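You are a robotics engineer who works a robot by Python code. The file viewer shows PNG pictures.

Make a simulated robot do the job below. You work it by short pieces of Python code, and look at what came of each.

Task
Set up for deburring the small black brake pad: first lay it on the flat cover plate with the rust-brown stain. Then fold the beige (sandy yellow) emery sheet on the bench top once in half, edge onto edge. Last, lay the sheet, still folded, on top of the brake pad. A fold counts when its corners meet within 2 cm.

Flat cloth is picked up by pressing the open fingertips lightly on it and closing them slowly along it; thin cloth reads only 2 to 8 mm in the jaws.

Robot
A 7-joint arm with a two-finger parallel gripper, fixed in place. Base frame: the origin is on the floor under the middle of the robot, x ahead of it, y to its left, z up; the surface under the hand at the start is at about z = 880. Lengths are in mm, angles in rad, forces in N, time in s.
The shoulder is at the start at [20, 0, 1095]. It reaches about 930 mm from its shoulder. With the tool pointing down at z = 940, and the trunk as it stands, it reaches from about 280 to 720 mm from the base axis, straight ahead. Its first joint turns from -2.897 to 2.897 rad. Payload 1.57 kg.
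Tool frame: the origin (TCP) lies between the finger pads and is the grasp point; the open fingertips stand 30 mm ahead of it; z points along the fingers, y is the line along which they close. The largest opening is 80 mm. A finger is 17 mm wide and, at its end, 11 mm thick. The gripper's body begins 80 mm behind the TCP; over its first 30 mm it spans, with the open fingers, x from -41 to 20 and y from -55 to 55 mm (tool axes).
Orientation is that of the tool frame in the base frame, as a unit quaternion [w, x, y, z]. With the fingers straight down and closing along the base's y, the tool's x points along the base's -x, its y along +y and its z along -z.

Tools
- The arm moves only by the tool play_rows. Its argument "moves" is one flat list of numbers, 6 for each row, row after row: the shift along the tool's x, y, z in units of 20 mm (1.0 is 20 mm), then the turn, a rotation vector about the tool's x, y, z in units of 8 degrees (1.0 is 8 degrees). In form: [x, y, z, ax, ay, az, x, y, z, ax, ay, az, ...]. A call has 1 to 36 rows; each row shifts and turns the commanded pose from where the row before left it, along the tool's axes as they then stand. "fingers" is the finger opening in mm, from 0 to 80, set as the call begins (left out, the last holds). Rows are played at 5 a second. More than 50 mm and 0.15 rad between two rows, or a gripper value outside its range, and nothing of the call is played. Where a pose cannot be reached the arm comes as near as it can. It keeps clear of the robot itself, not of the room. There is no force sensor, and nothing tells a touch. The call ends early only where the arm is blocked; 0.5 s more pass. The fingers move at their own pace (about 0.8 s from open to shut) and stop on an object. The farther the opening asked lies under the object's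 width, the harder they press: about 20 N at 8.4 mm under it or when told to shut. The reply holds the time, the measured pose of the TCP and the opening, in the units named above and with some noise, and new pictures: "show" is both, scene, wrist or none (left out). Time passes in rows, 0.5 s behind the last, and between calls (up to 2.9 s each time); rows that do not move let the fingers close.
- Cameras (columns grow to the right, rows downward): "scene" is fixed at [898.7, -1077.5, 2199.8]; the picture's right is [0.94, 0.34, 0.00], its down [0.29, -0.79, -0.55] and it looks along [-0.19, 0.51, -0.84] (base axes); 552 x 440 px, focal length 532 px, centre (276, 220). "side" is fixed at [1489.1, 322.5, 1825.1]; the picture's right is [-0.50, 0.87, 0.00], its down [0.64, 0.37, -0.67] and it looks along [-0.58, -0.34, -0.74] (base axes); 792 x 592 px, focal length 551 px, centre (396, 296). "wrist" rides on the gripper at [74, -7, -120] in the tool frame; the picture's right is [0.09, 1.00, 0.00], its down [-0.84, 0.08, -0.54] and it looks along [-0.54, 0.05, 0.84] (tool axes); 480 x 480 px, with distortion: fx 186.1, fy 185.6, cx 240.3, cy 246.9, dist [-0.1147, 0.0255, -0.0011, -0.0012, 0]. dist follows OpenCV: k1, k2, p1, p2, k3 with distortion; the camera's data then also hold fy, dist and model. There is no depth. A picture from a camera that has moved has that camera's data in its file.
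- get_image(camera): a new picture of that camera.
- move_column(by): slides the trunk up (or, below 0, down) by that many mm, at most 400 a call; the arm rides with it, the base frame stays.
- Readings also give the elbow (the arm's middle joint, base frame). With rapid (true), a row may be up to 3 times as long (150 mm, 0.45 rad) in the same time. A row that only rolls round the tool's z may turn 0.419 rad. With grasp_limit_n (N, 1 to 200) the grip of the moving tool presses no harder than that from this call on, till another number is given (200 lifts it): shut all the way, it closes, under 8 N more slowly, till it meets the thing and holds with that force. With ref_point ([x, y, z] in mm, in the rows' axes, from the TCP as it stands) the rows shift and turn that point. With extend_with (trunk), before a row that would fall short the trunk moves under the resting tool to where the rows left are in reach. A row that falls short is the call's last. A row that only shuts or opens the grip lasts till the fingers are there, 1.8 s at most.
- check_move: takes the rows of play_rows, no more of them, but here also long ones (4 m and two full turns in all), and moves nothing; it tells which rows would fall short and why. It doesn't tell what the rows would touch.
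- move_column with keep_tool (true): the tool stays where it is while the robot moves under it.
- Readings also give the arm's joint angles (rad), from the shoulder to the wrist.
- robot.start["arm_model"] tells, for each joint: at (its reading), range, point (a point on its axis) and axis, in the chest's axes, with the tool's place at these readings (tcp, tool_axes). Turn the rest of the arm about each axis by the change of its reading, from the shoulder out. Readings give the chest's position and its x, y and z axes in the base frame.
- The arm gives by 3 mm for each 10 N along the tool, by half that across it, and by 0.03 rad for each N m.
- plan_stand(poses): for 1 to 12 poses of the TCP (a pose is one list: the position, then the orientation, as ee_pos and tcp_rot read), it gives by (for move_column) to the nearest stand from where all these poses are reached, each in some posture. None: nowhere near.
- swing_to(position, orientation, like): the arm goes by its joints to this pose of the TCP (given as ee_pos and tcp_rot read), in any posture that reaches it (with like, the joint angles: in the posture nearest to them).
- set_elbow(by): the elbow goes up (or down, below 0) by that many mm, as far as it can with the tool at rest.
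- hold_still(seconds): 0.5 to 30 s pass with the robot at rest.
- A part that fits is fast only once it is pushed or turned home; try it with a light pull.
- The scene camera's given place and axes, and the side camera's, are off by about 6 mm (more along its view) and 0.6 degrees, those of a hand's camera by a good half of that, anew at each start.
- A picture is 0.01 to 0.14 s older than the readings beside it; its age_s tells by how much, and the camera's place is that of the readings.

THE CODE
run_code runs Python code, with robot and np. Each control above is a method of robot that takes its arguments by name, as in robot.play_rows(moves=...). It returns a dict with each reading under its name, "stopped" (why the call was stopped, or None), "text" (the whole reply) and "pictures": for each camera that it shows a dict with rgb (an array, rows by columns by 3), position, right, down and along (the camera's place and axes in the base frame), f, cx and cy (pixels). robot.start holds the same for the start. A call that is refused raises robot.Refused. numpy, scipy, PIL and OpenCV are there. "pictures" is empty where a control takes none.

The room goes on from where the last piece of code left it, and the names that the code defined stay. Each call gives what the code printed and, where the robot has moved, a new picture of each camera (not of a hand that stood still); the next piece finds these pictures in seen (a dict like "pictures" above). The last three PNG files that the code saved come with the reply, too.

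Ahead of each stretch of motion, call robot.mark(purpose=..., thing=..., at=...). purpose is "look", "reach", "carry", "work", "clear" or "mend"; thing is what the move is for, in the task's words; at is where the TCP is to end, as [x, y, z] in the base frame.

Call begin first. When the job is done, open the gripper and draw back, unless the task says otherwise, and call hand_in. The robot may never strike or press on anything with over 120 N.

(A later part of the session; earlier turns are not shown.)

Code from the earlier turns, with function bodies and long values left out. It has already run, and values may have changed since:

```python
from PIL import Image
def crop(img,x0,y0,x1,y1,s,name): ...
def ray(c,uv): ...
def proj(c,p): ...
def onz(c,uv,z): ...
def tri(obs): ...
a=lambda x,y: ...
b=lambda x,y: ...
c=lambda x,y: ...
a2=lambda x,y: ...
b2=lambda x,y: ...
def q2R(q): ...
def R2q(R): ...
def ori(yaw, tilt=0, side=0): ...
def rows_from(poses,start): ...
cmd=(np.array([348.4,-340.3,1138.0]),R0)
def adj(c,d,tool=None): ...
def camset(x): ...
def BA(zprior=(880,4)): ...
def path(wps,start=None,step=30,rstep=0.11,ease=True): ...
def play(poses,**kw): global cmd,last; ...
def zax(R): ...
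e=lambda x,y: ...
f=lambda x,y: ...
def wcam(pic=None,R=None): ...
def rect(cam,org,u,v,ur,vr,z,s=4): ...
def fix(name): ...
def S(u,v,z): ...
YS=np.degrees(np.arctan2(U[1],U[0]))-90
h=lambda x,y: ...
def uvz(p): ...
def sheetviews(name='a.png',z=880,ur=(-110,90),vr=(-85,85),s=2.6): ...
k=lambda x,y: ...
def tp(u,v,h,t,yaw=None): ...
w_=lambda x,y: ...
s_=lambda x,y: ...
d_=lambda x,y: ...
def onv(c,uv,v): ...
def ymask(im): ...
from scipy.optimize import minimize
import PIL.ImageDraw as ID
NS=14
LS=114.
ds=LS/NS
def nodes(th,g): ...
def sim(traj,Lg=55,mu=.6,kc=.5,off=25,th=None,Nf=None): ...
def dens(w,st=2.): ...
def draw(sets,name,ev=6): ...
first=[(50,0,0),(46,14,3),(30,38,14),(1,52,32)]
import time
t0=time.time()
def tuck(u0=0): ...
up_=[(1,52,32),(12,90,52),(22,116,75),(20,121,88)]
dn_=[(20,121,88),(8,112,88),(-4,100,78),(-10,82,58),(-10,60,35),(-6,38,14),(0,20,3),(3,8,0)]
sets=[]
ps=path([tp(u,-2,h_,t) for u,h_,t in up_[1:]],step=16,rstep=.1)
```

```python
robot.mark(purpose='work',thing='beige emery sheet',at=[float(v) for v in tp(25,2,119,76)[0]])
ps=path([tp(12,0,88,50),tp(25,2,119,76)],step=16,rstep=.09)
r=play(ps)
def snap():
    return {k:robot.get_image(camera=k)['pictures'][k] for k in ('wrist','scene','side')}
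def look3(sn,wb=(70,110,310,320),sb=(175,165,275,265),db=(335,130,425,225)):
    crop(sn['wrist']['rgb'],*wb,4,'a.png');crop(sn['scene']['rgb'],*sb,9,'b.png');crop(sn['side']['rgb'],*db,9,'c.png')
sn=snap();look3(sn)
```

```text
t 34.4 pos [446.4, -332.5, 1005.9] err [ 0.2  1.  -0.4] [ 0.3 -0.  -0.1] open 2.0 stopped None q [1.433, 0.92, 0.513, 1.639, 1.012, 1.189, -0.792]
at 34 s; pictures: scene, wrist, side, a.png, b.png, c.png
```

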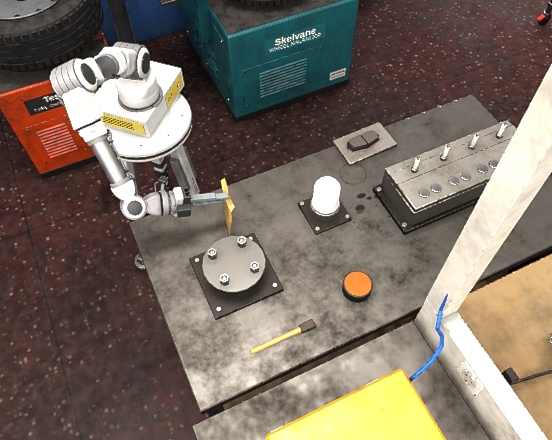

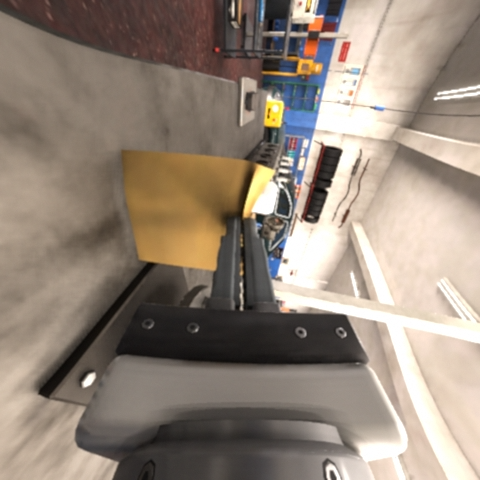

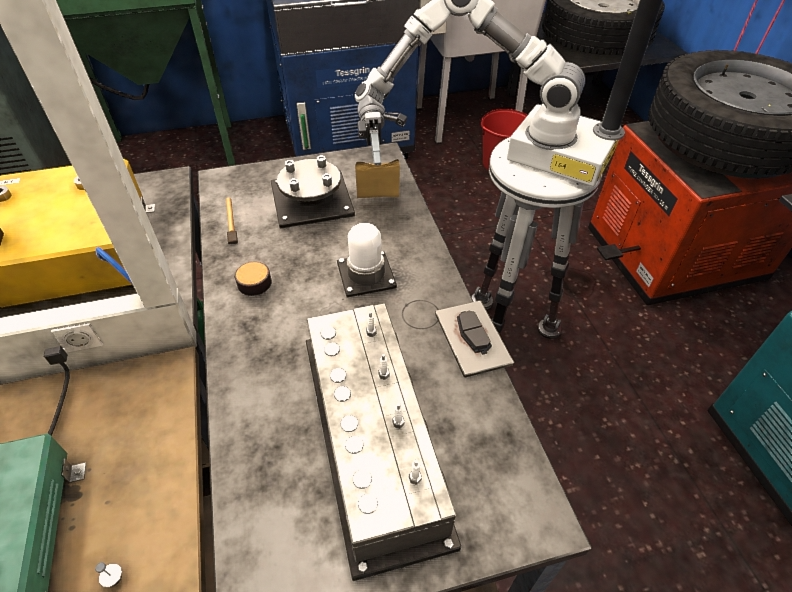

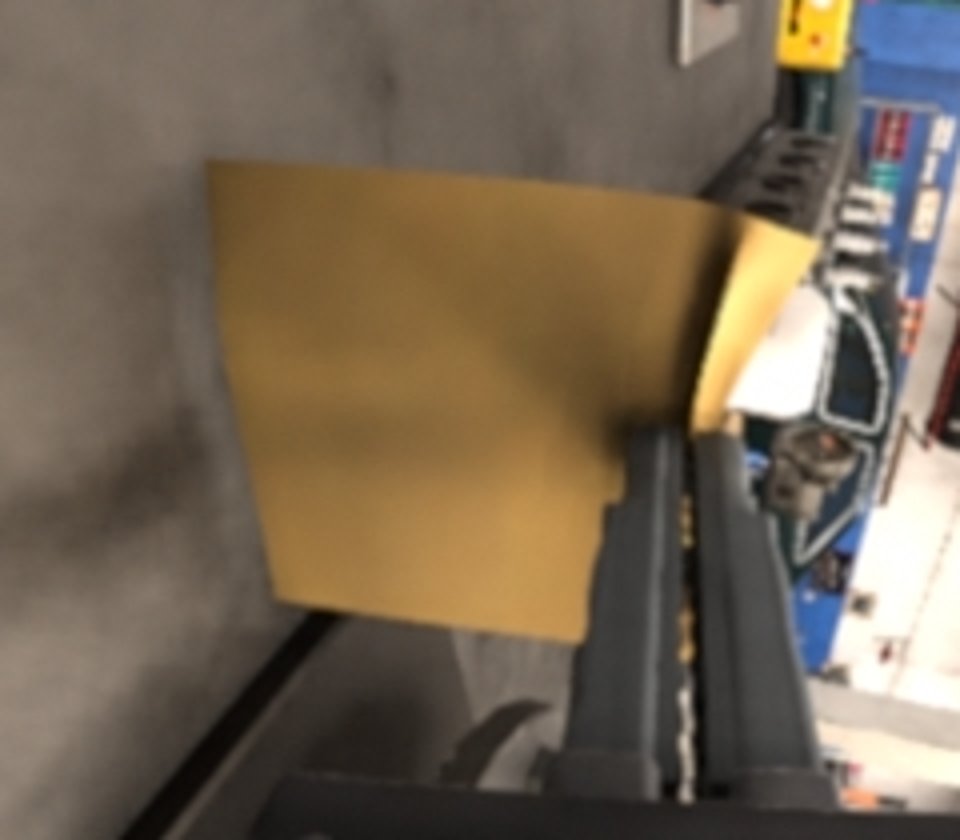

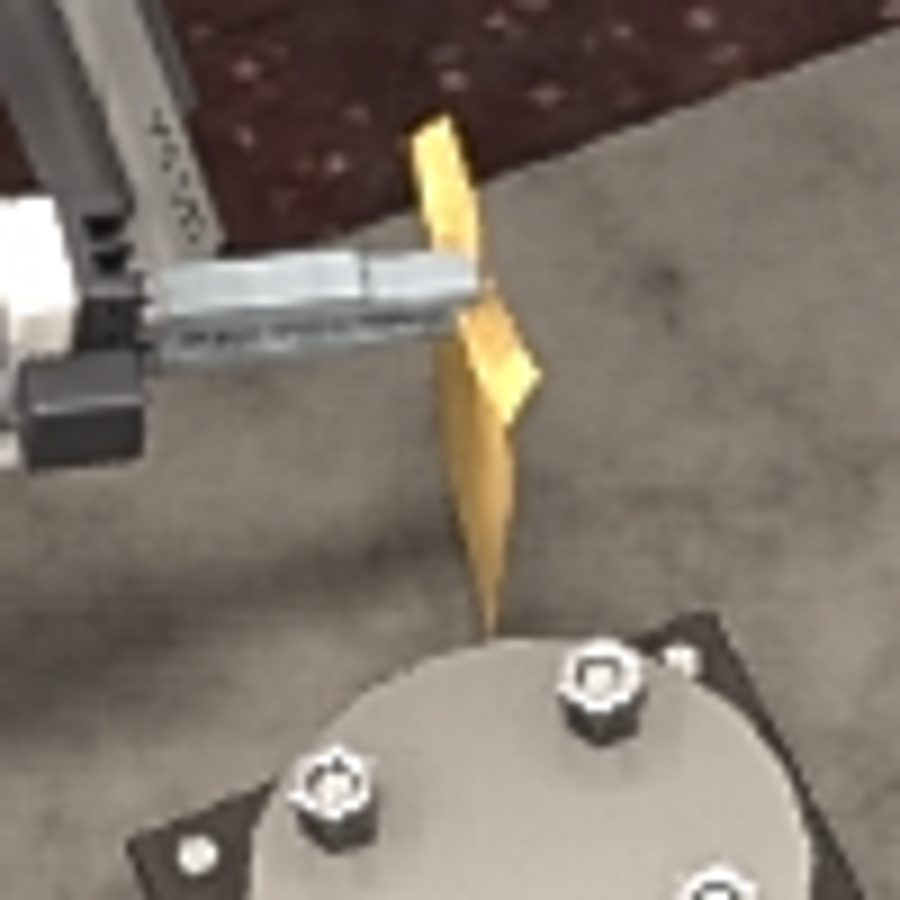

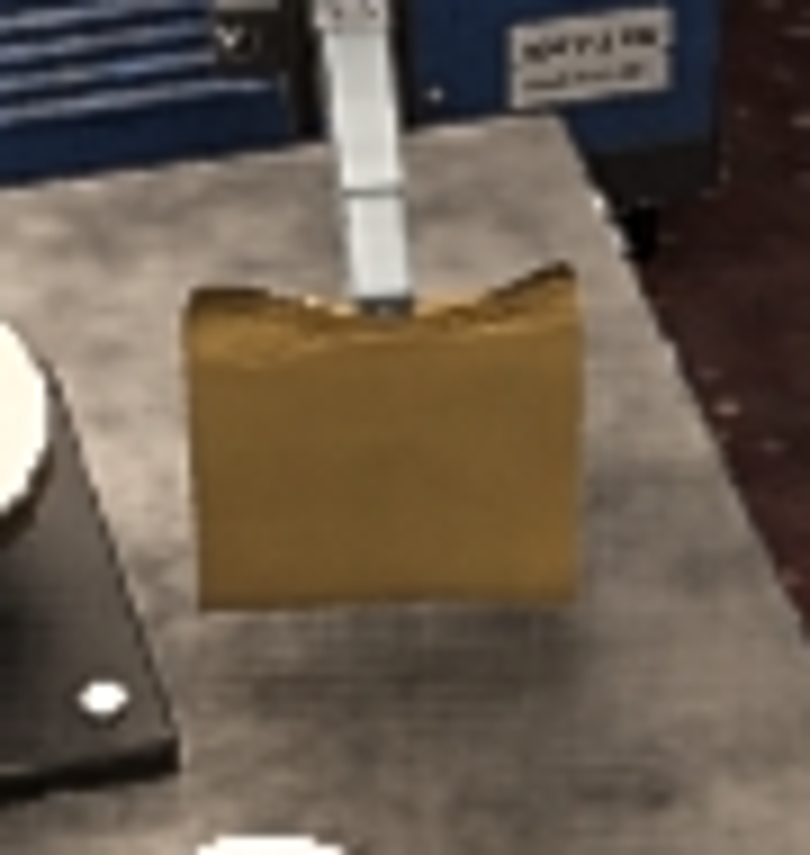

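```python
def cams(): return wcam(),fix('scene'),fix('side')
cw,cs,cd=cams()
w_=lambda x,y:(70+x/4-.5,110+y/4-.5);s_=lambda x,y:(175+x/9-.5,165+y/9-.5);d_=lambda x,y:(335+x/9-.5,130+y/9-.5)
for n,o in {'A':[(cw,w_(206,158)),(cd,d_(578,600))],'D':[(cw,w_(276,599)),(cd,d_(199,611)),(cs,s_(491,645))],
 'B':[(cw,w_(818,241)),(cs,s_(446,114)),(cd,d_(570,264))],'C':[(cs,s_(542,375)),(cd,d_(193,290))]}.items():
    p,res=tri(o);print(n,uvz(p),res)
print('near edge',[onv(cw,w_(*p),59).round(0).tolist() for p in [(206,158),(330,167),(450,175),(570,186),(680,198),(742,211)]])
print('bottom',[uvz(onz(cw,w_(*p),884)).round(0).tolist() for p in [(206,158),(216,300),(230,390),(253,500),(276,599)]])
print('far edge',[onv(cs,s_(*p),-56).round(0).tolist() for p in [(492,640),(503,560),(515,490),(512,430)]])
```

```text
A [ 16.2  59.  887.6] [array([-0. , -0.3]), array([-0.1,  0. ])]
D [  8.  -55.9 886.4] [array([-0.3,  0.2]), array([ 0., -0.]), array([ 0.1, -0.1])]
B [  32.    53.6 1019.2] [array([-0.5, -0.8]), array([0.2, 0.1]), array([-0.1, -0.3])]
C [  36.1  -52.3 1020.4] [array([0.2, 0.3]), array([ 0.3, -0.3])]
near edge [[15.0, 59.0, 889.0], [15.0, 59.0, 921.0], [18.0, 59.0, 946.0], [20.0, 59.0, 971.0], [21.0, 59.0, 993.0], [14.0, 59.0, 1006.0]]
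bottom [[20.0, 58.0, 884.0], [14.0, 28.0, 884.0], [13.0, 5.0, 884.0], [12.0, -26.0, 884.0], [11.0, -58.0, 884.0]]
far edge [[8.0, -56.0, 889.0], [15.0, -56.0, 934.0], [22.0, -56.0, 971.0], [24.0, -56.0, 1003.0]]
at 34 s; pictures: none, as the robot has not moved
```

```python
robot.mark(purpose='work',thing='beige emery sheet',at=[float(v) for v in tp(0,2,8,0)[0]])
w=[(27,116.5,81),(26,114.5,85),(21,113.3,86),(15,112.2,85.5),(9,111,84),(4,109.5,81),(0,107,77),(-3,103,72),(-5,98,66)]
r=play([tp(u,2,h_,t) for u,h_,t in w])
sn=snap();look3(sn)
```

```text
t 36.6 pos [423.8, -350.4, 990.6] err [ 0.3 -0.1  0.4] [-0.1 -0.2  0. ] open 2.0 stopped None q [1.408, 0.857, 0.435, 1.634, 0.918, 1.15, -0.738]
at 37 s; pictures: scene, wrist, side, a.png, b.png, c.png
```

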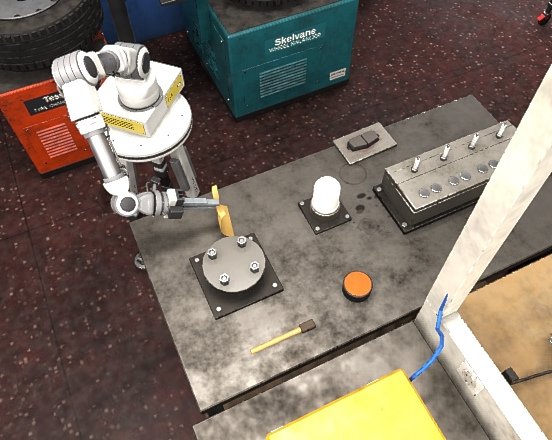

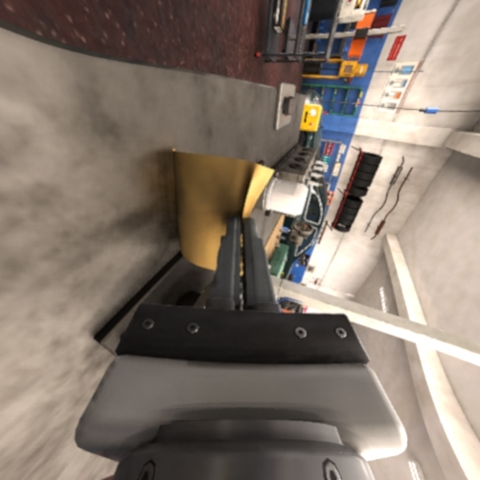

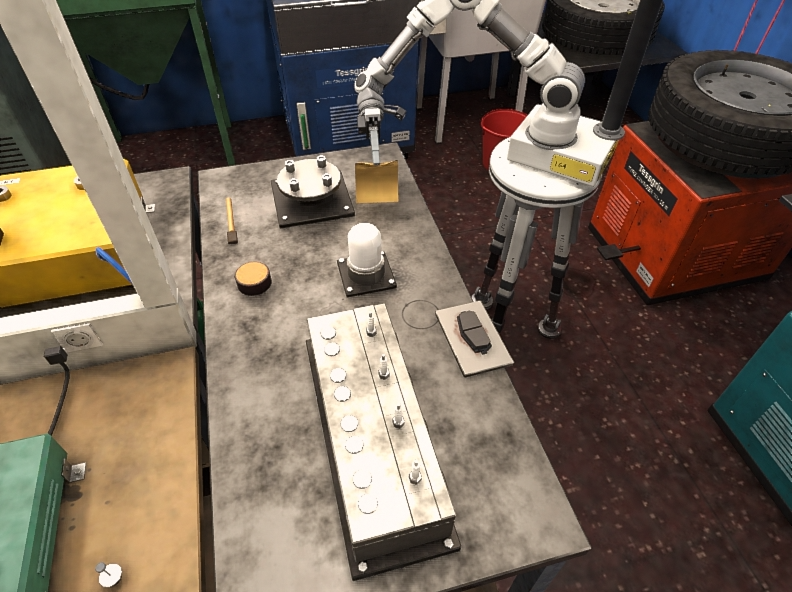

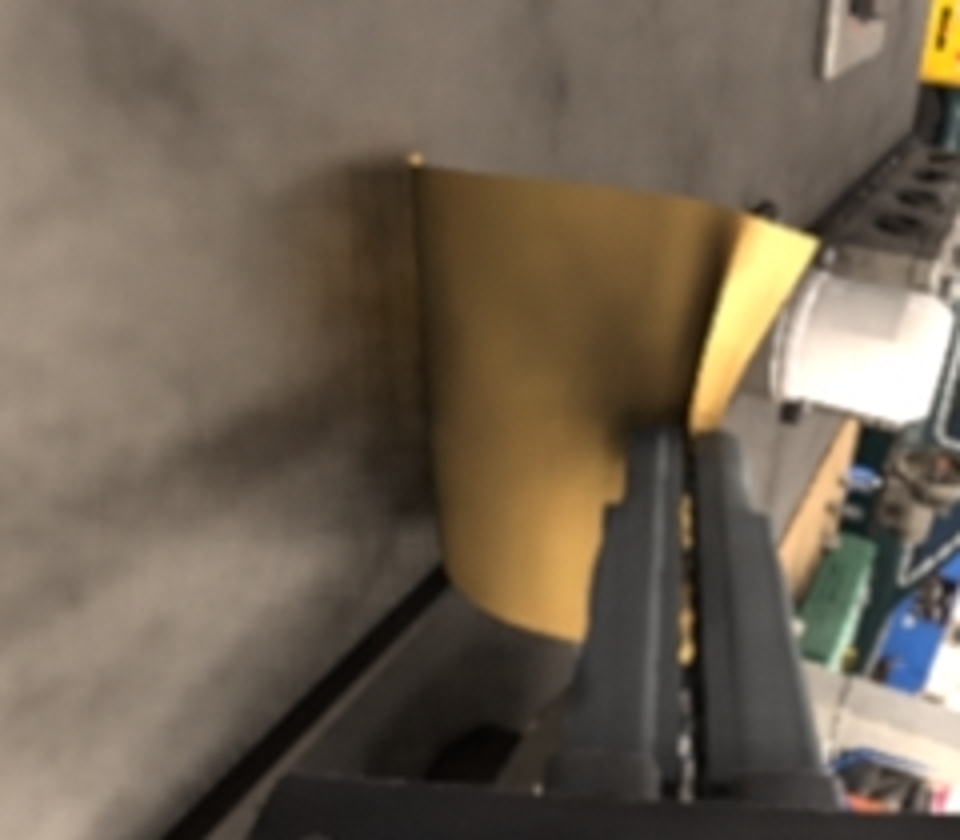

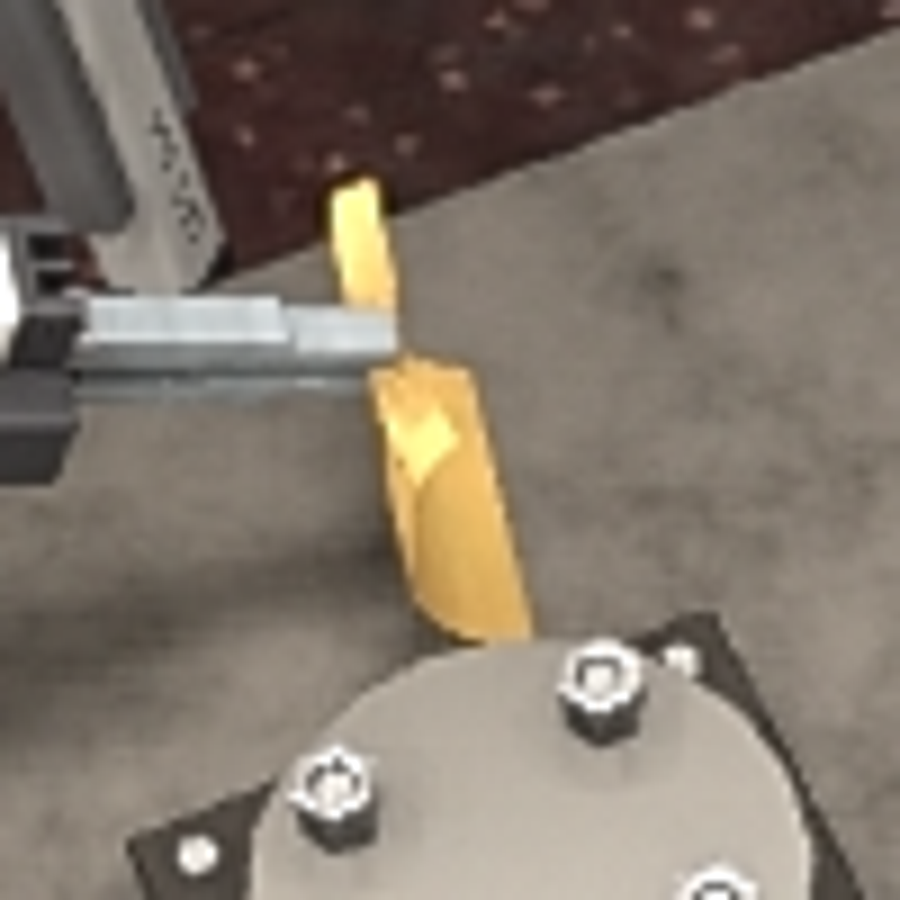

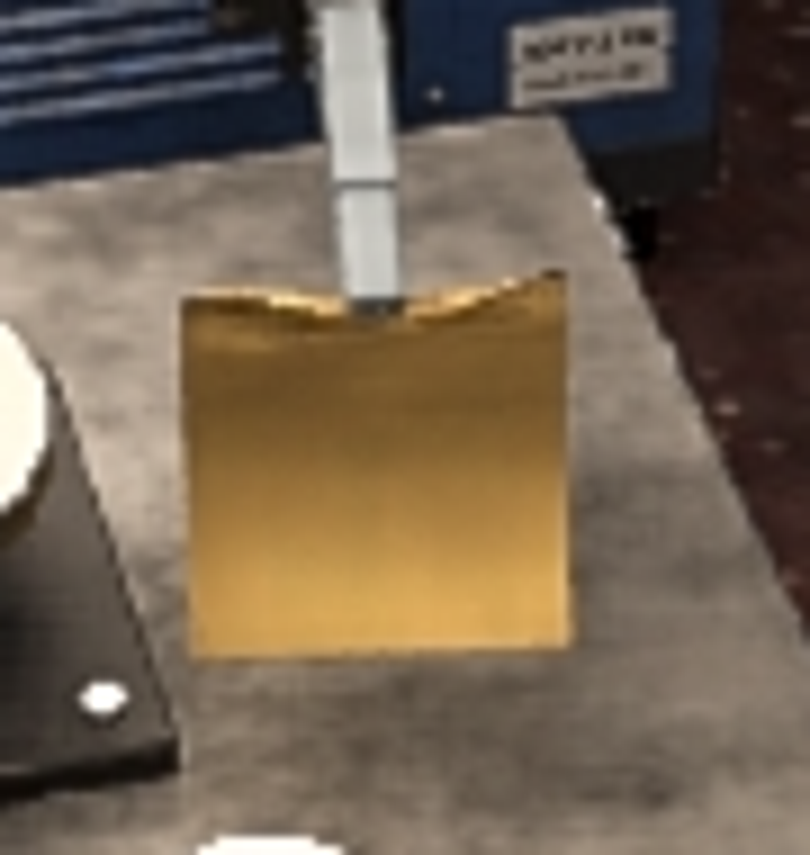

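```python
cw,cs,cd=cams()
for n,o in {'A':[(cw,w_(415,156)),(cd,d_(574,648)),(cs,s_(471,368))],'B':[(cw,w_(820,241)),(cs,s_(378,178)),(cd,d_(566,272))],'C':[(cs,s_(460,440)),(cd,d_(183,298))]}.items():
    p,res=tri(o);print(n,uvz(p),res)
print('A',uvz(onz(cd,d_(574,648),879)),'D',uvz(onz(cd,d_(192,660),879)))
print('far edge',[onv(cs,s_(*p),-57).round(0).tolist() for p in [(470,642),(440,625),(415,595),(412,530),(425,482)]])
```

```text
A [ 26.9  56.6 877.3] [array([ 1. , -0.8]), array([-0.1,  0.2]), array([-0.3,  0.3])]
B [  6.8  53.9 997.5] [array([ 0.4, -1.2]), array([-0.3, -0.4]), array([-0.7,  0.4])]
C [  8.7 -54.2 999.6] [array([0.3, 0.4]), array([ 0.4, -0.3])]
A [ 28.4  56.7 879. ] D [ 22.4 -59.3 879. ]
far edge [[1.0, -57.0, 893.0], [-8.0, -57.0, 907.0], [-14.0, -57.0, 928.0], [-11.0, -57.0, 965.0], [-5.0, -57.0, 989.0]]
at 37 s; pictures: none, as the robot has not moved
```

```python
ps=path([tp(-2,1.5,78,46),tp(2,1,55,26,YS-1),tp(3,0,32,10,YS-2),tp(3,-.5,16,2,YS-3)],step=12,rstep=.085)
print(len(ps));r=play(ps)
sn=snap();look3(sn,wb=(120,120,340,320))
```

```text
16
t 40.3 pos [452.6, -332.4, 925.5] err [ 0.  -0.6 -0.5] [ 0.2 -0.1 -0.1] open 2.0 stopped None q [0.585, 0.721, -0.122, 1.555, 0.152, 0.867, 0.211]
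at 40 s; pictures: scene, wrist, side, a.png, b.png, c.png
```

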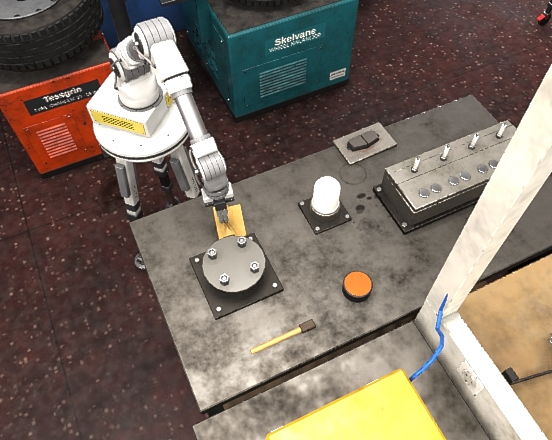

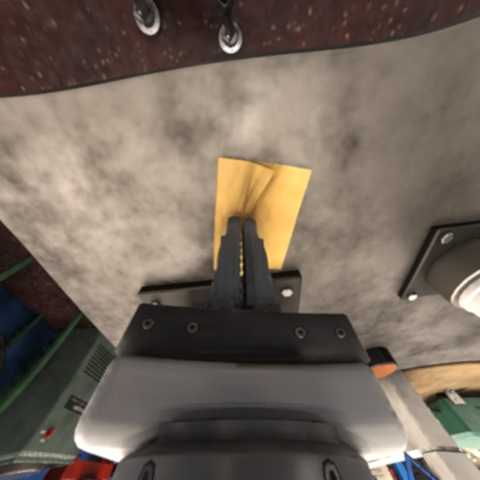

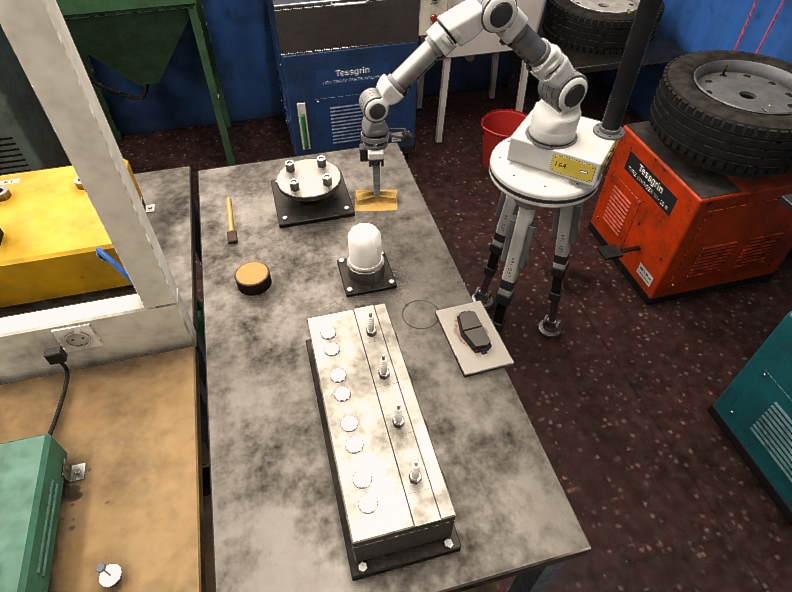

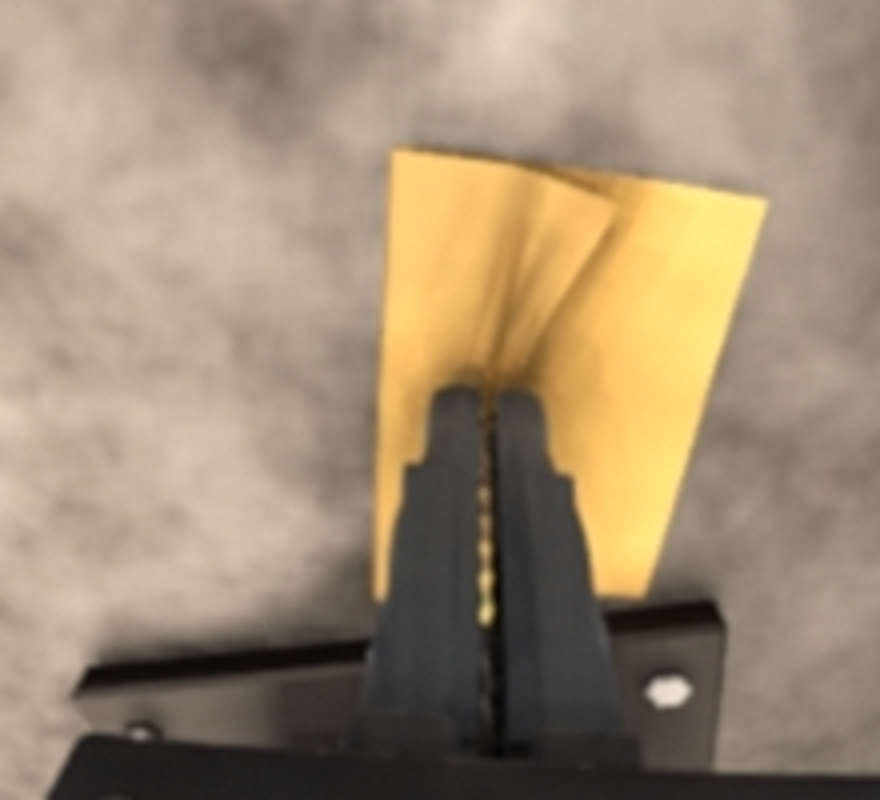

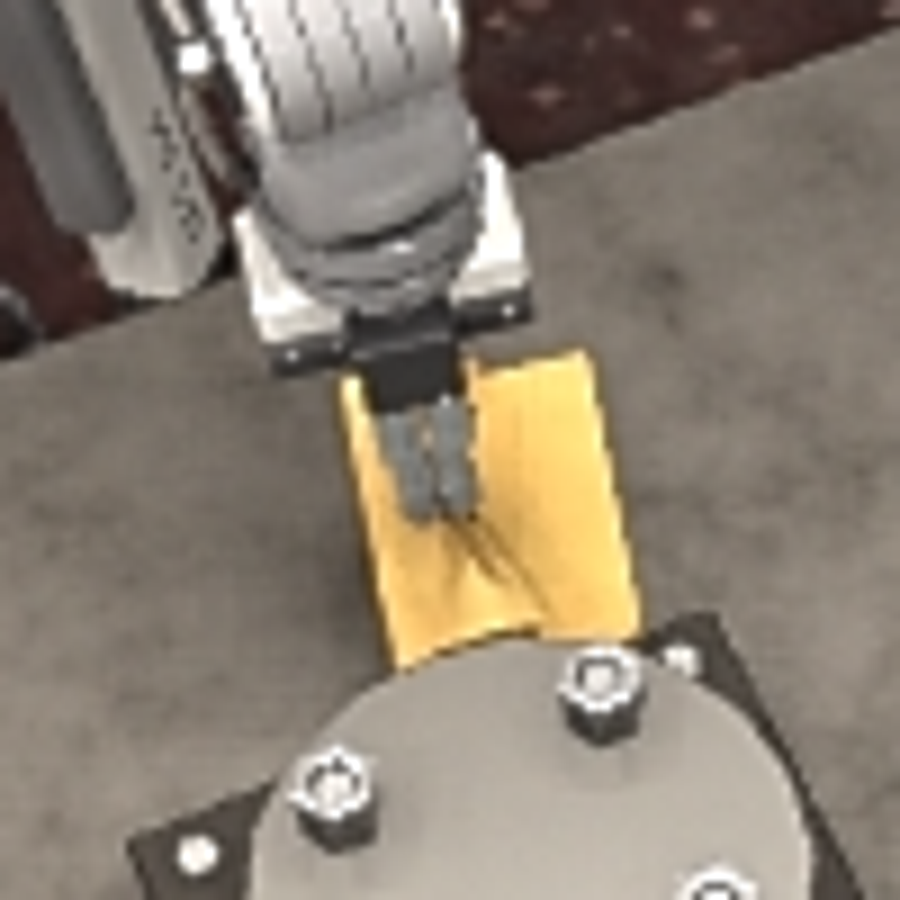

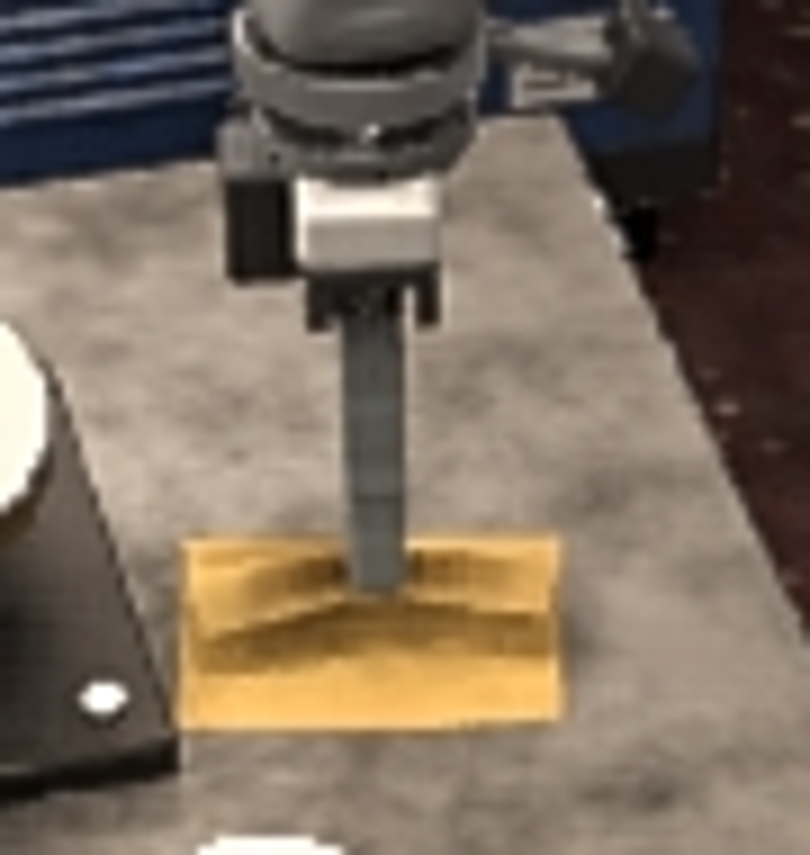

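```python
cw,cs,cd=cams()
w_=lambda x,y:(120+x/4-.5,120+y/4-.5)
for n,o in {'A':[(cw,w_(768,200)),(cd,d_(563,719)),(cs,s_(585,350))],'D':[(cw,w_(645,598)),(cd,d_(178,726))],'B':[(cw,w_(614,204)),(cd,d_(548,614))],'C':[(cs,s_(540,628)),(cd,d_(195,641))]}.items():
    p,res=tri(o);print(n,uvz(p),res)
print('loop near',[uvz(onz(cw,w_(393,150),z)) for z in (885,890,895)],[onv(cd,d_(560,537),55)])
print('loop far',[uvz(onz(cw,w_(374,598),z)) for z in (885,890,895)],uvz(onz(cs,s_(398,670),890)))
hist=first+[(12,88,50),(25,119,76)]+w+[(-2,78,46),(2,55,26),(3,32,10),(3,16,2)]
```

```text
A [ 65.2  48.7 882.3] [array([ 1.4, -1.3]), array([-0.2, -0.2]), array([-0.1,  0.4])]
D [ 54.3 -65.8 880.2] [array([ 0.2, -0.4]), array([-0.1, -0.1])]
B [ 27.9  47.6 892.4] [array([ 0.4, -1.4]), array([-0.4, -0.1])]
C [ 24.4 -57.1 888.6] [array([0.2, 0.3]), array([ 0.4, -0.3])]
loop near [array([-17.3,  54.3, 885. ]), array([-17. ,  54.9, 890. ]), array([-16.6,  55.5, 895. ])] [array([  4. ,  55. , 902.4])]
loop far [array([-25.5, -63. , 885. ]), array([-24.9, -58.9, 890. ]), array([-24.3, -54.7, 895. ])] [-23.4 -58.8 890. ]
at 40 s; pictures: none, as the robot has not moved
```

```python
def sim2(traj,th,Lg=70,mu=.4,kc=.5,off=8,stick0=True):
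    B=Lg**3;kb=B/ds;kn=kb/8;th=th.copy();out=[];prev=None;Nf=np.zeros(NS);Nf[-1]=kb/10;ratio=[]
    for (u,hh,t) in traj:
        g=np.array([u,hh]);t0=np.pi+np.radians(t+off)
        if prev is None: prev=nodes(th,g)[:,0]
        for it in range(4):
            def E(x):
                p=nodes(x,g);d=np.diff(x);pen=np.minimum(p[:,1],0);sl=p[:,0]-prev;rt=np.sqrt(sl**2+.001)
                e=.5*kb*(d@d)+.5*kc*kb*(x[0]-t0)**2+ds*p[:,1].sum()+.5*kn*(pen@pen)+mu*(Nf@rt)
                gp=np.c_[mu*Nf*sl/rt,ds+kn*pen];cs_=np.cumsum(gp[::-1],0)[::-1]
                gr=ds*(-np.sin(x)*cs_[:,0]+np.cos(x)*cs_[:,1]);gr[1:]+=kb*d;gr[:-1]-=kb*d;gr[0]+=kc*kb*(x[0]-t0)
                return e/kb,gr/kb
            th=minimize(E,th,jac=True,method='BFGS',options={'gtol':1e-5}).x
            Nn=-kn*np.minimum(nodes(th,g)[:,1],0);Nf=.4*Nf+.6*Nn
        p=nodes(th,g);sl=p[:,0]-prev;ratio.append((mu*Nf*sl/np.sqrt(sl**2+.001)).sum()/max(Nf.sum(),1));prev=p[:,0];out.append(np.vstack([g,p]))
    return out,th,ratio
th0=np.radians(np.linspace(250,335,NS))
seg=[(-5,98,66),(-2,78,46),(2,55,26),(3,32,10),(3,16,2)]
sets=[]
for mu in (.3,.4,.5):
  for nxt in ([(36,16,2)],[(10,12,-15),(36,10,-25)]):
    o,th,ra=sim2(dens(seg+nxt,1.5),th0,70,mu);n0=len(dens(seg,1.5))
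    sets.append((f'mu{mu} at now {o[n0-1][-1].round(0)} end {o[-1][-1].round(0)} {np.round(ra[n0::5],2).tolist()}',o[n0-1:]))
draw(sets,'a.png',6)
```

```text
at 40 s; pictures: a.png
```

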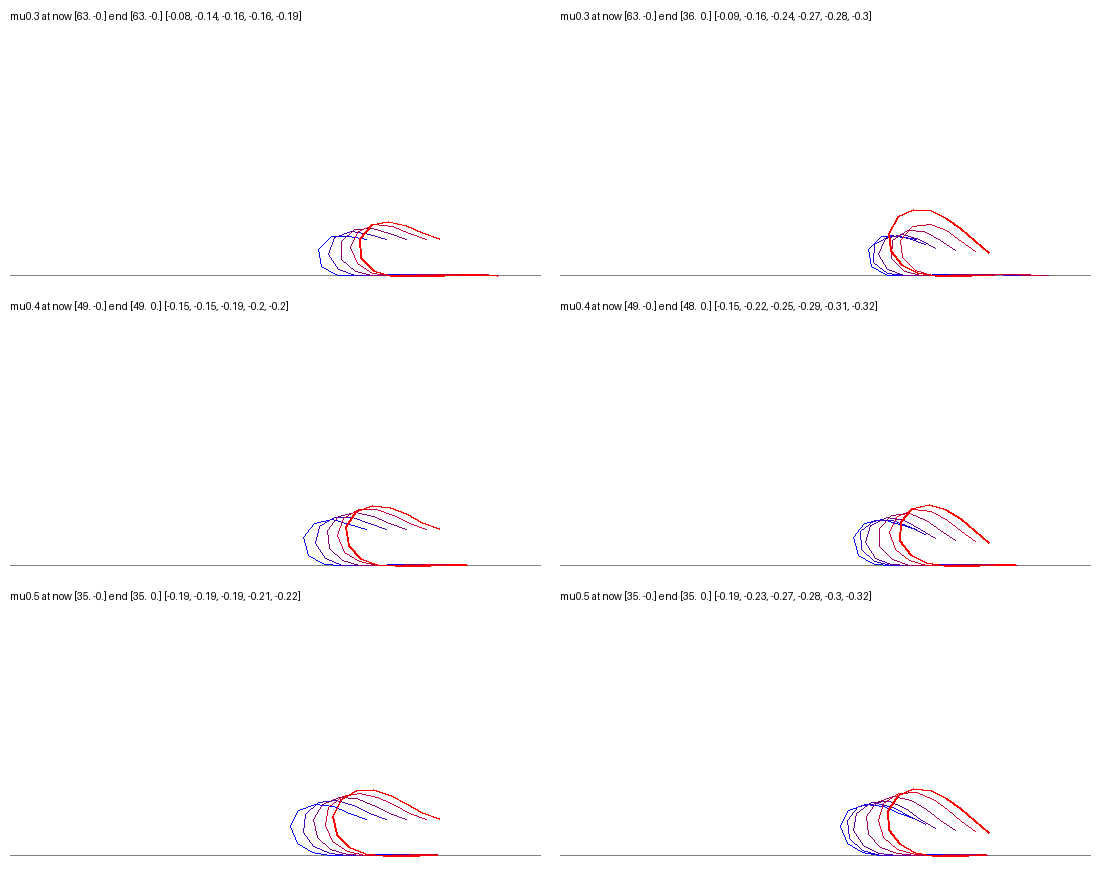

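```python
robot.mark(purpose='work',thing='beige emery sheet',at=[float(v) for v in tp(36,-3.5,14,0)[0]])
r=play(path([tp(36,-3.5,14,0,YS-6)],step=8))
sn=snap();look3(sn,wb=(120,120,340,320))
```

```text
t 42.1 pos [482.4, -312.9, 923.9] err [ 0.6  1.2 -0.1] [ 0.3 -0.   0.3] open 2.0 stopped None q [0.497, 0.763, -0.152, 1.484, 0.136, 0.909, 0.34]
at 42 s; pictures: scene, wrist, side, a.png, b.png, c.png
```

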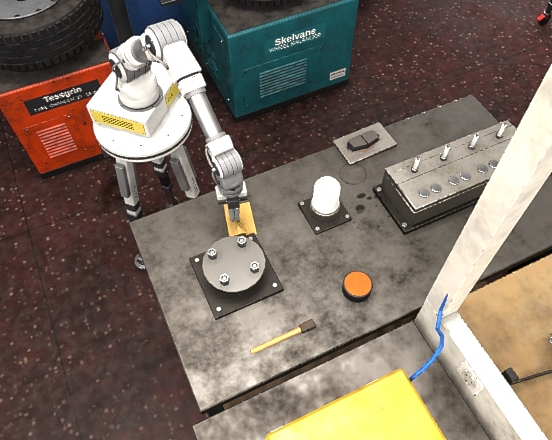

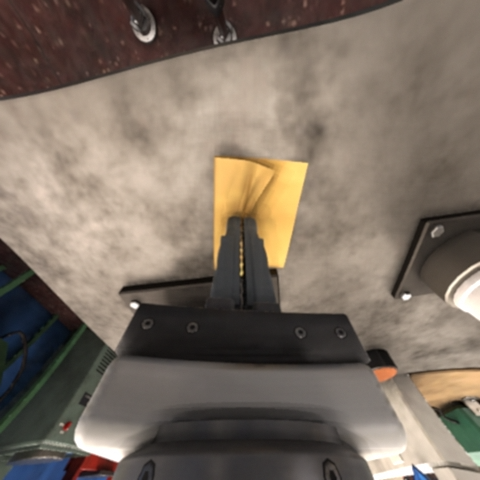

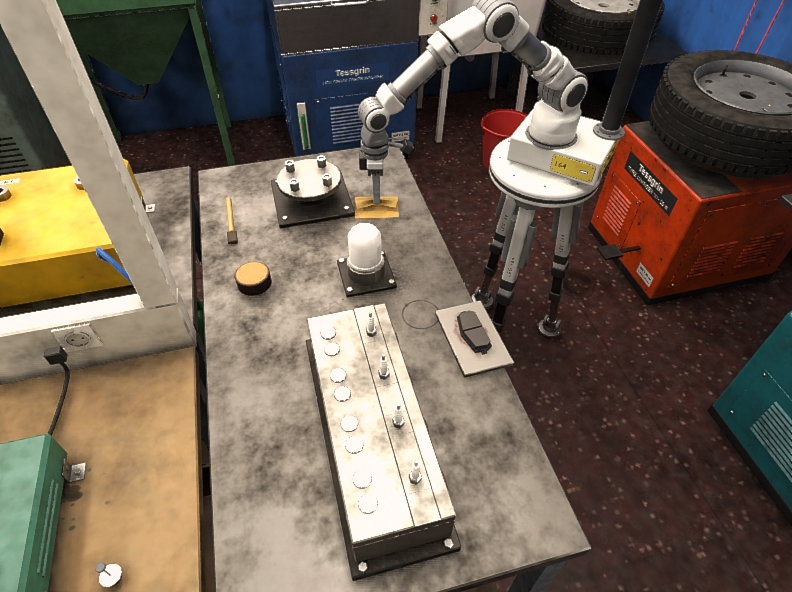

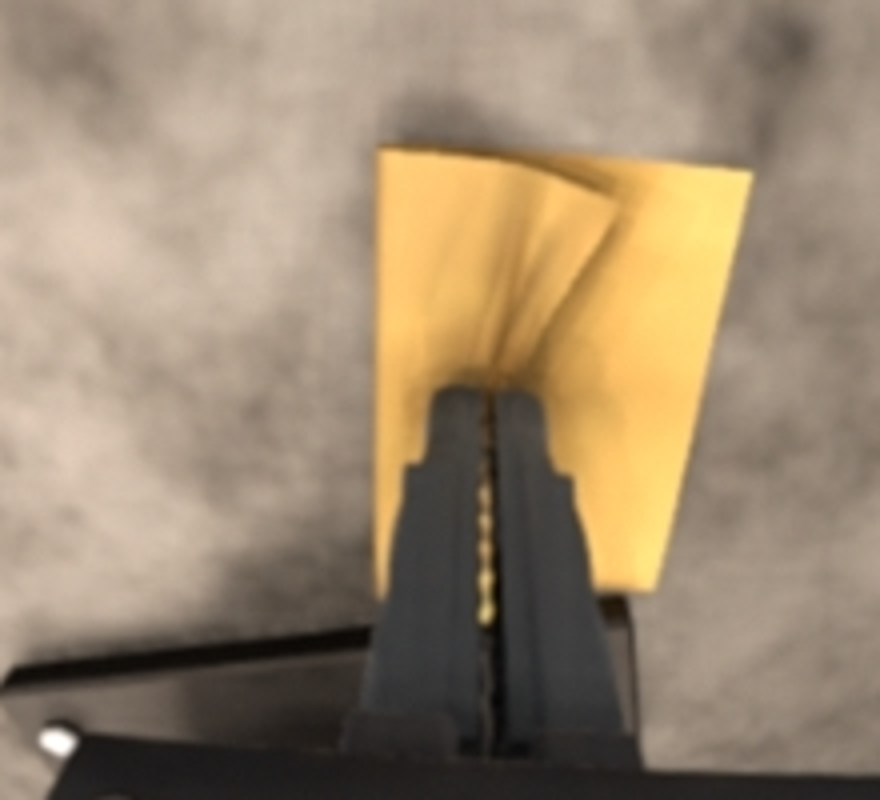

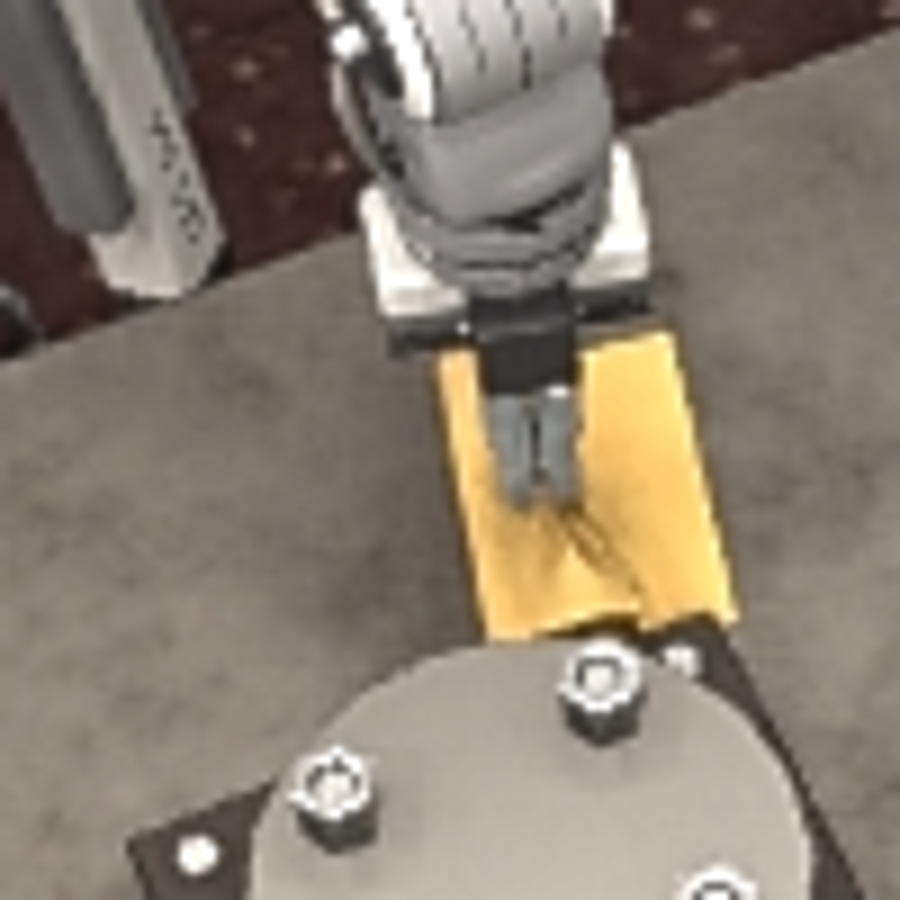

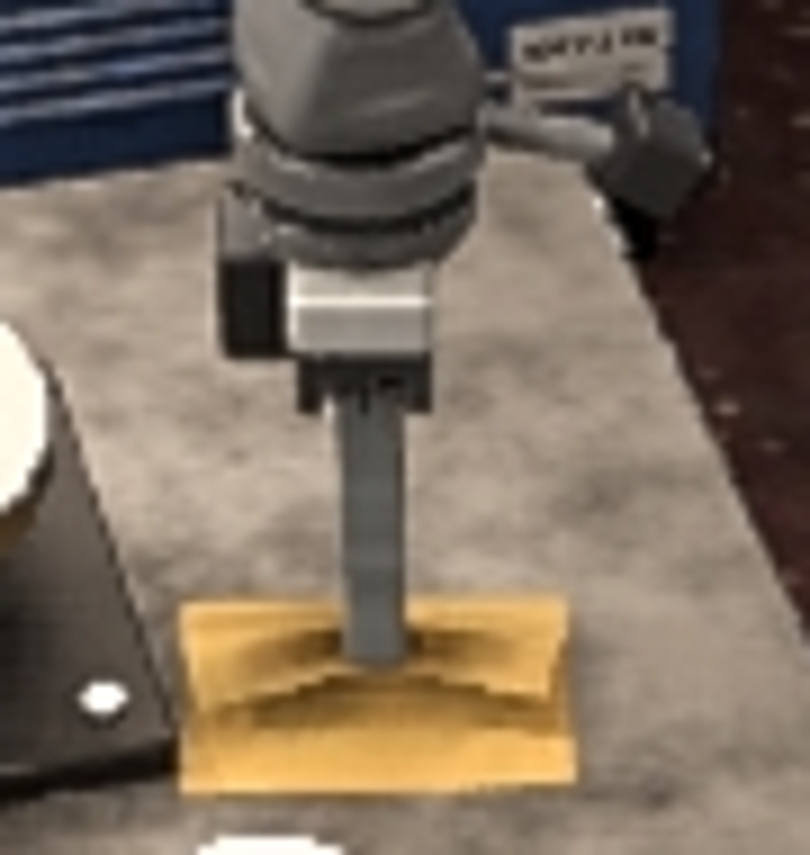

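```python
cw,cs,cd=cams()
for n,o in {'A':[(cw,w_(753,171)),(cd,d_(577,785)),(cs,s_(668,332))],'D':[(cw,w_(655,591)),(cd,d_(180,794)),(cs,s_(740,620))],'B':[(cw,w_(616,202)),(cd,d_(548,693))]}.items():
    p,res=tri(o);print(n,uvz(p),res)
robot.mark(purpose='mend',thing='beige emery sheet',at=[float(v) for v in tp(42,0,36,0)[0]])
r=play(path([tp(42,0,36,0,YS-5)],step=8))
sn=snap();look3(sn,wb=(120,120,340,320))
```

```text
A [ 94.9  49.5 881. ] [array([ 0. , -0.9]), array([-0.2, -0.1]), array([0.1, 0. ])]
D [ 86.8 -66.3 879.9] [array([0.3, 0.5]), array([0.2, 0.2]), array([-0.2,  0. ])]
B [ 64.3  44.3 891.3] [array([ 0.2, -0.7]), array([-0.2, -0. ])]
t 43.4 pos [484.8, -307.9, 945.1] err [ 0.3 -0.2 -0.9] [-0.2 -0.1 -0.1] open 2.0 stopped None q [0.482, 0.721, -0.157, 1.487, 0.127, 0.939, 0.349]
at 43 s; pictures: scene, wrist, side, a.png, b.png, c.png
```

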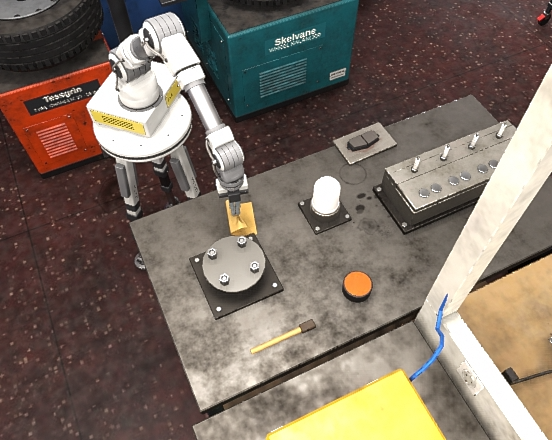

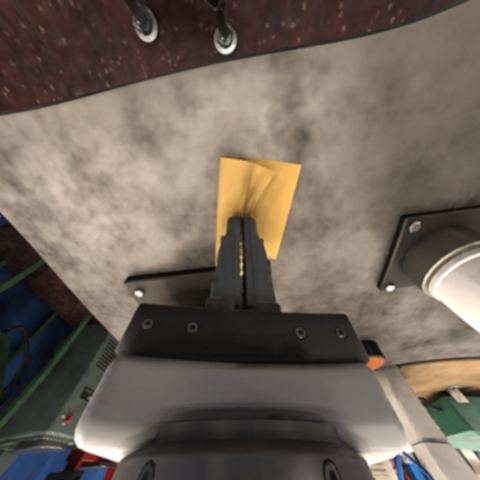

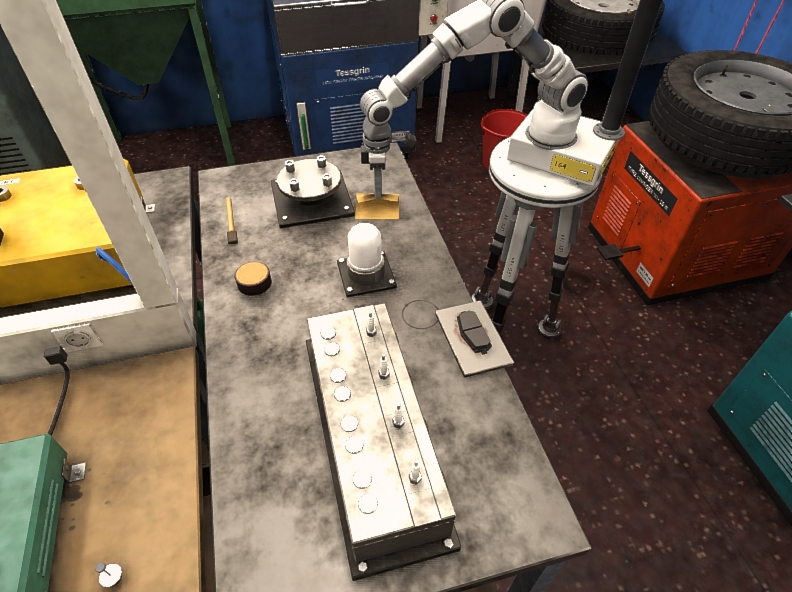

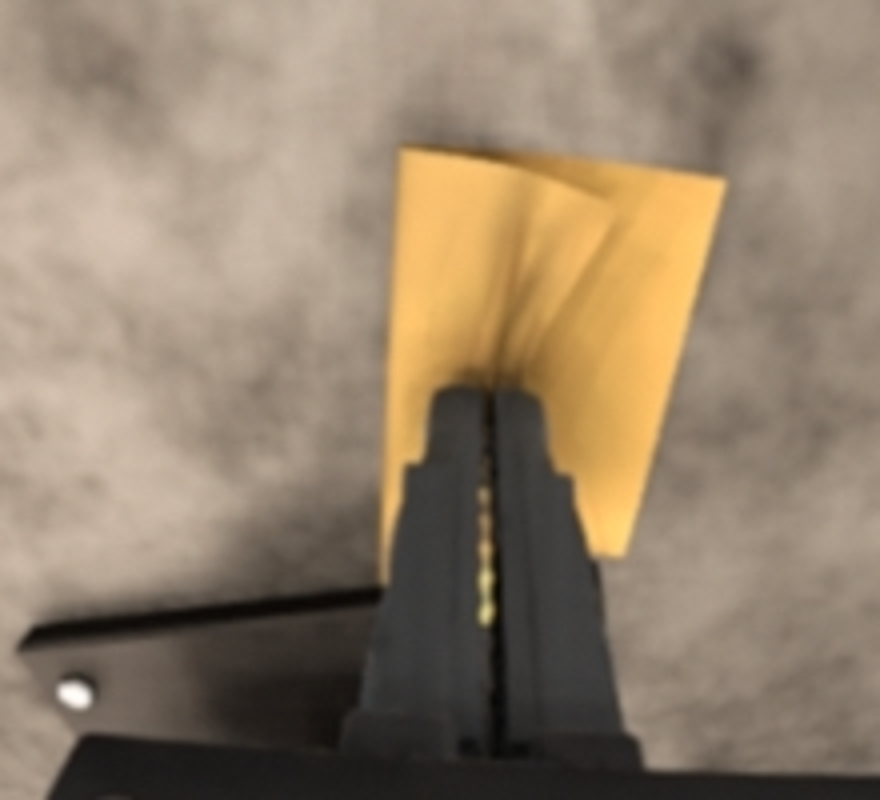

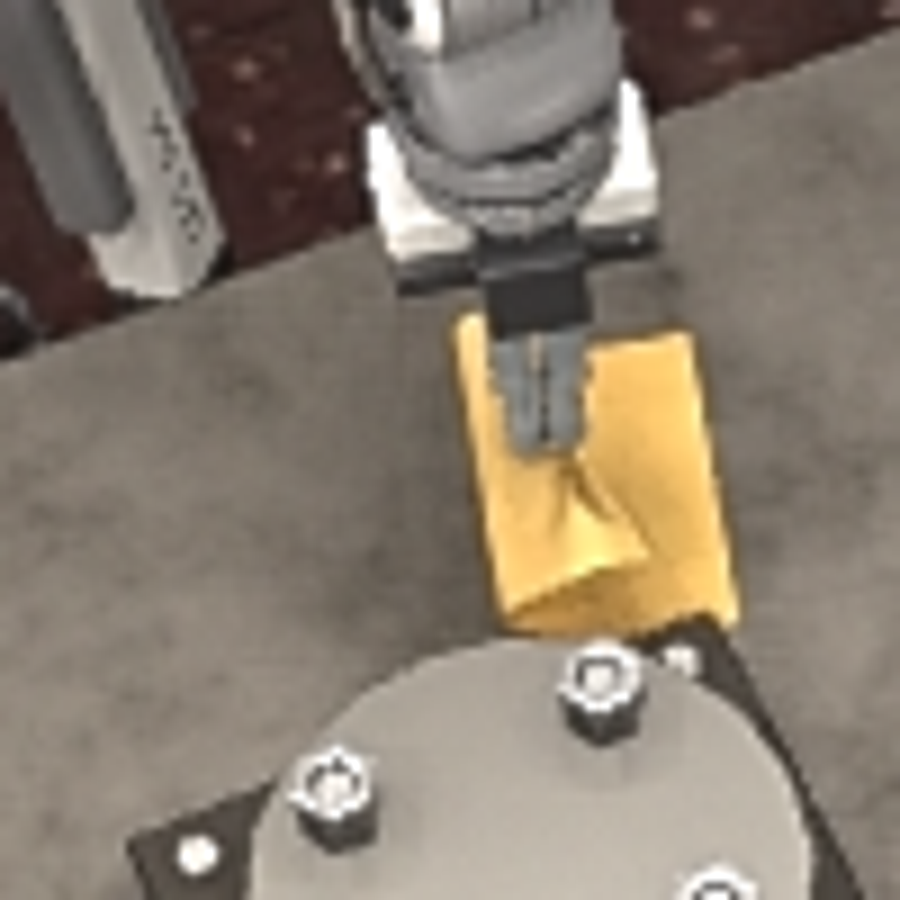

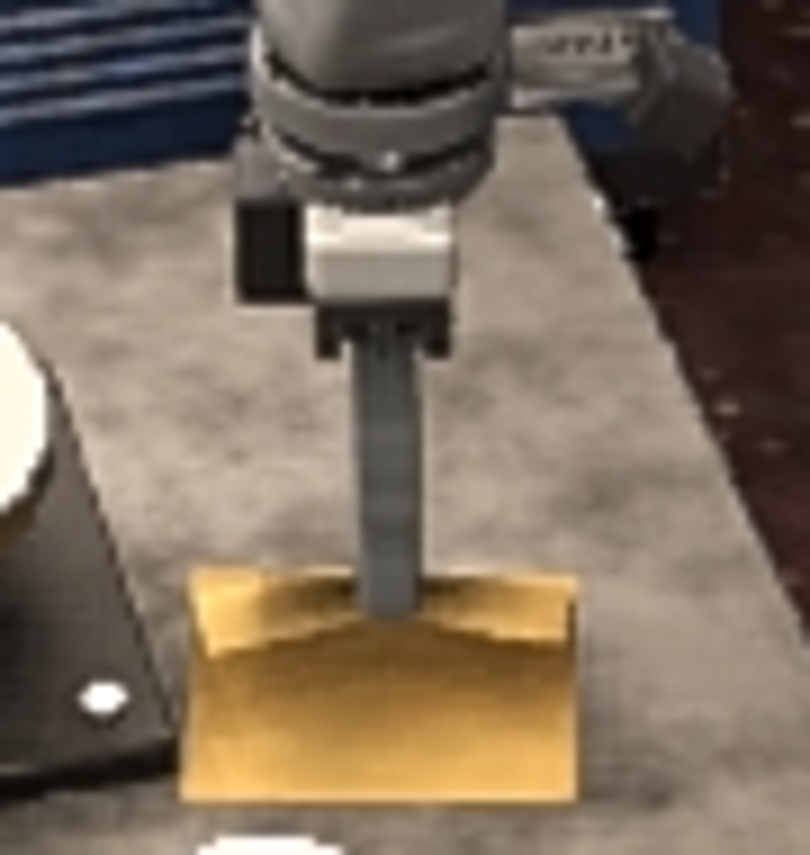

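```python
cw,cs,cd=cams()
for n,o in {'A':[(cw,w_(728,180)),(cd,d_(579,802)),(cs,s_(690,332))],'D':[(cw,w_(625,555)),(cd,d_(181,801)),(cs,s_(740,620))],'B':[(cw,w_(616,205)),(cd,d_(566,642))],'C':[(cs,s_(648,556)),(cd,d_(212,658))]}.items():
    p,res=tri(o);print(n,uvz(p),res)
crop(seen['scene']['rgb'],220,205,265,245,24,'a.png')
crop(seen['side']['rgb'],350,188,405,225,20,'b.png')
im=np.asarray(seen['wrist']['rgb'],float);g=im.sum(2);g=np.clip((g-350)/250,0,1)*255
crop(np.dstack([g]*3),210,145,310,215,11,'c.png')
```

```text
A [101.5  48.9 879.6] [array([ 0.5, -0.9]), array([-0.4,  0.1]), array([-0.1, -0.1])]
D [ 87.4 -65.9 878.3] [array([0.2, 0.3]), array([ 0.2, -0. ]), array([-0. ,  0.2])]
B [ 68.7  48.6 913.5] [array([ 0.3, -1.2]), array([-0.3, -0.1])]
C [ 62.  -53.9 910.7] [array([0.1, 0.1]), array([ 0.2, -0.1])]
at 43 s; pictures: a.png, b.png, c.png
```

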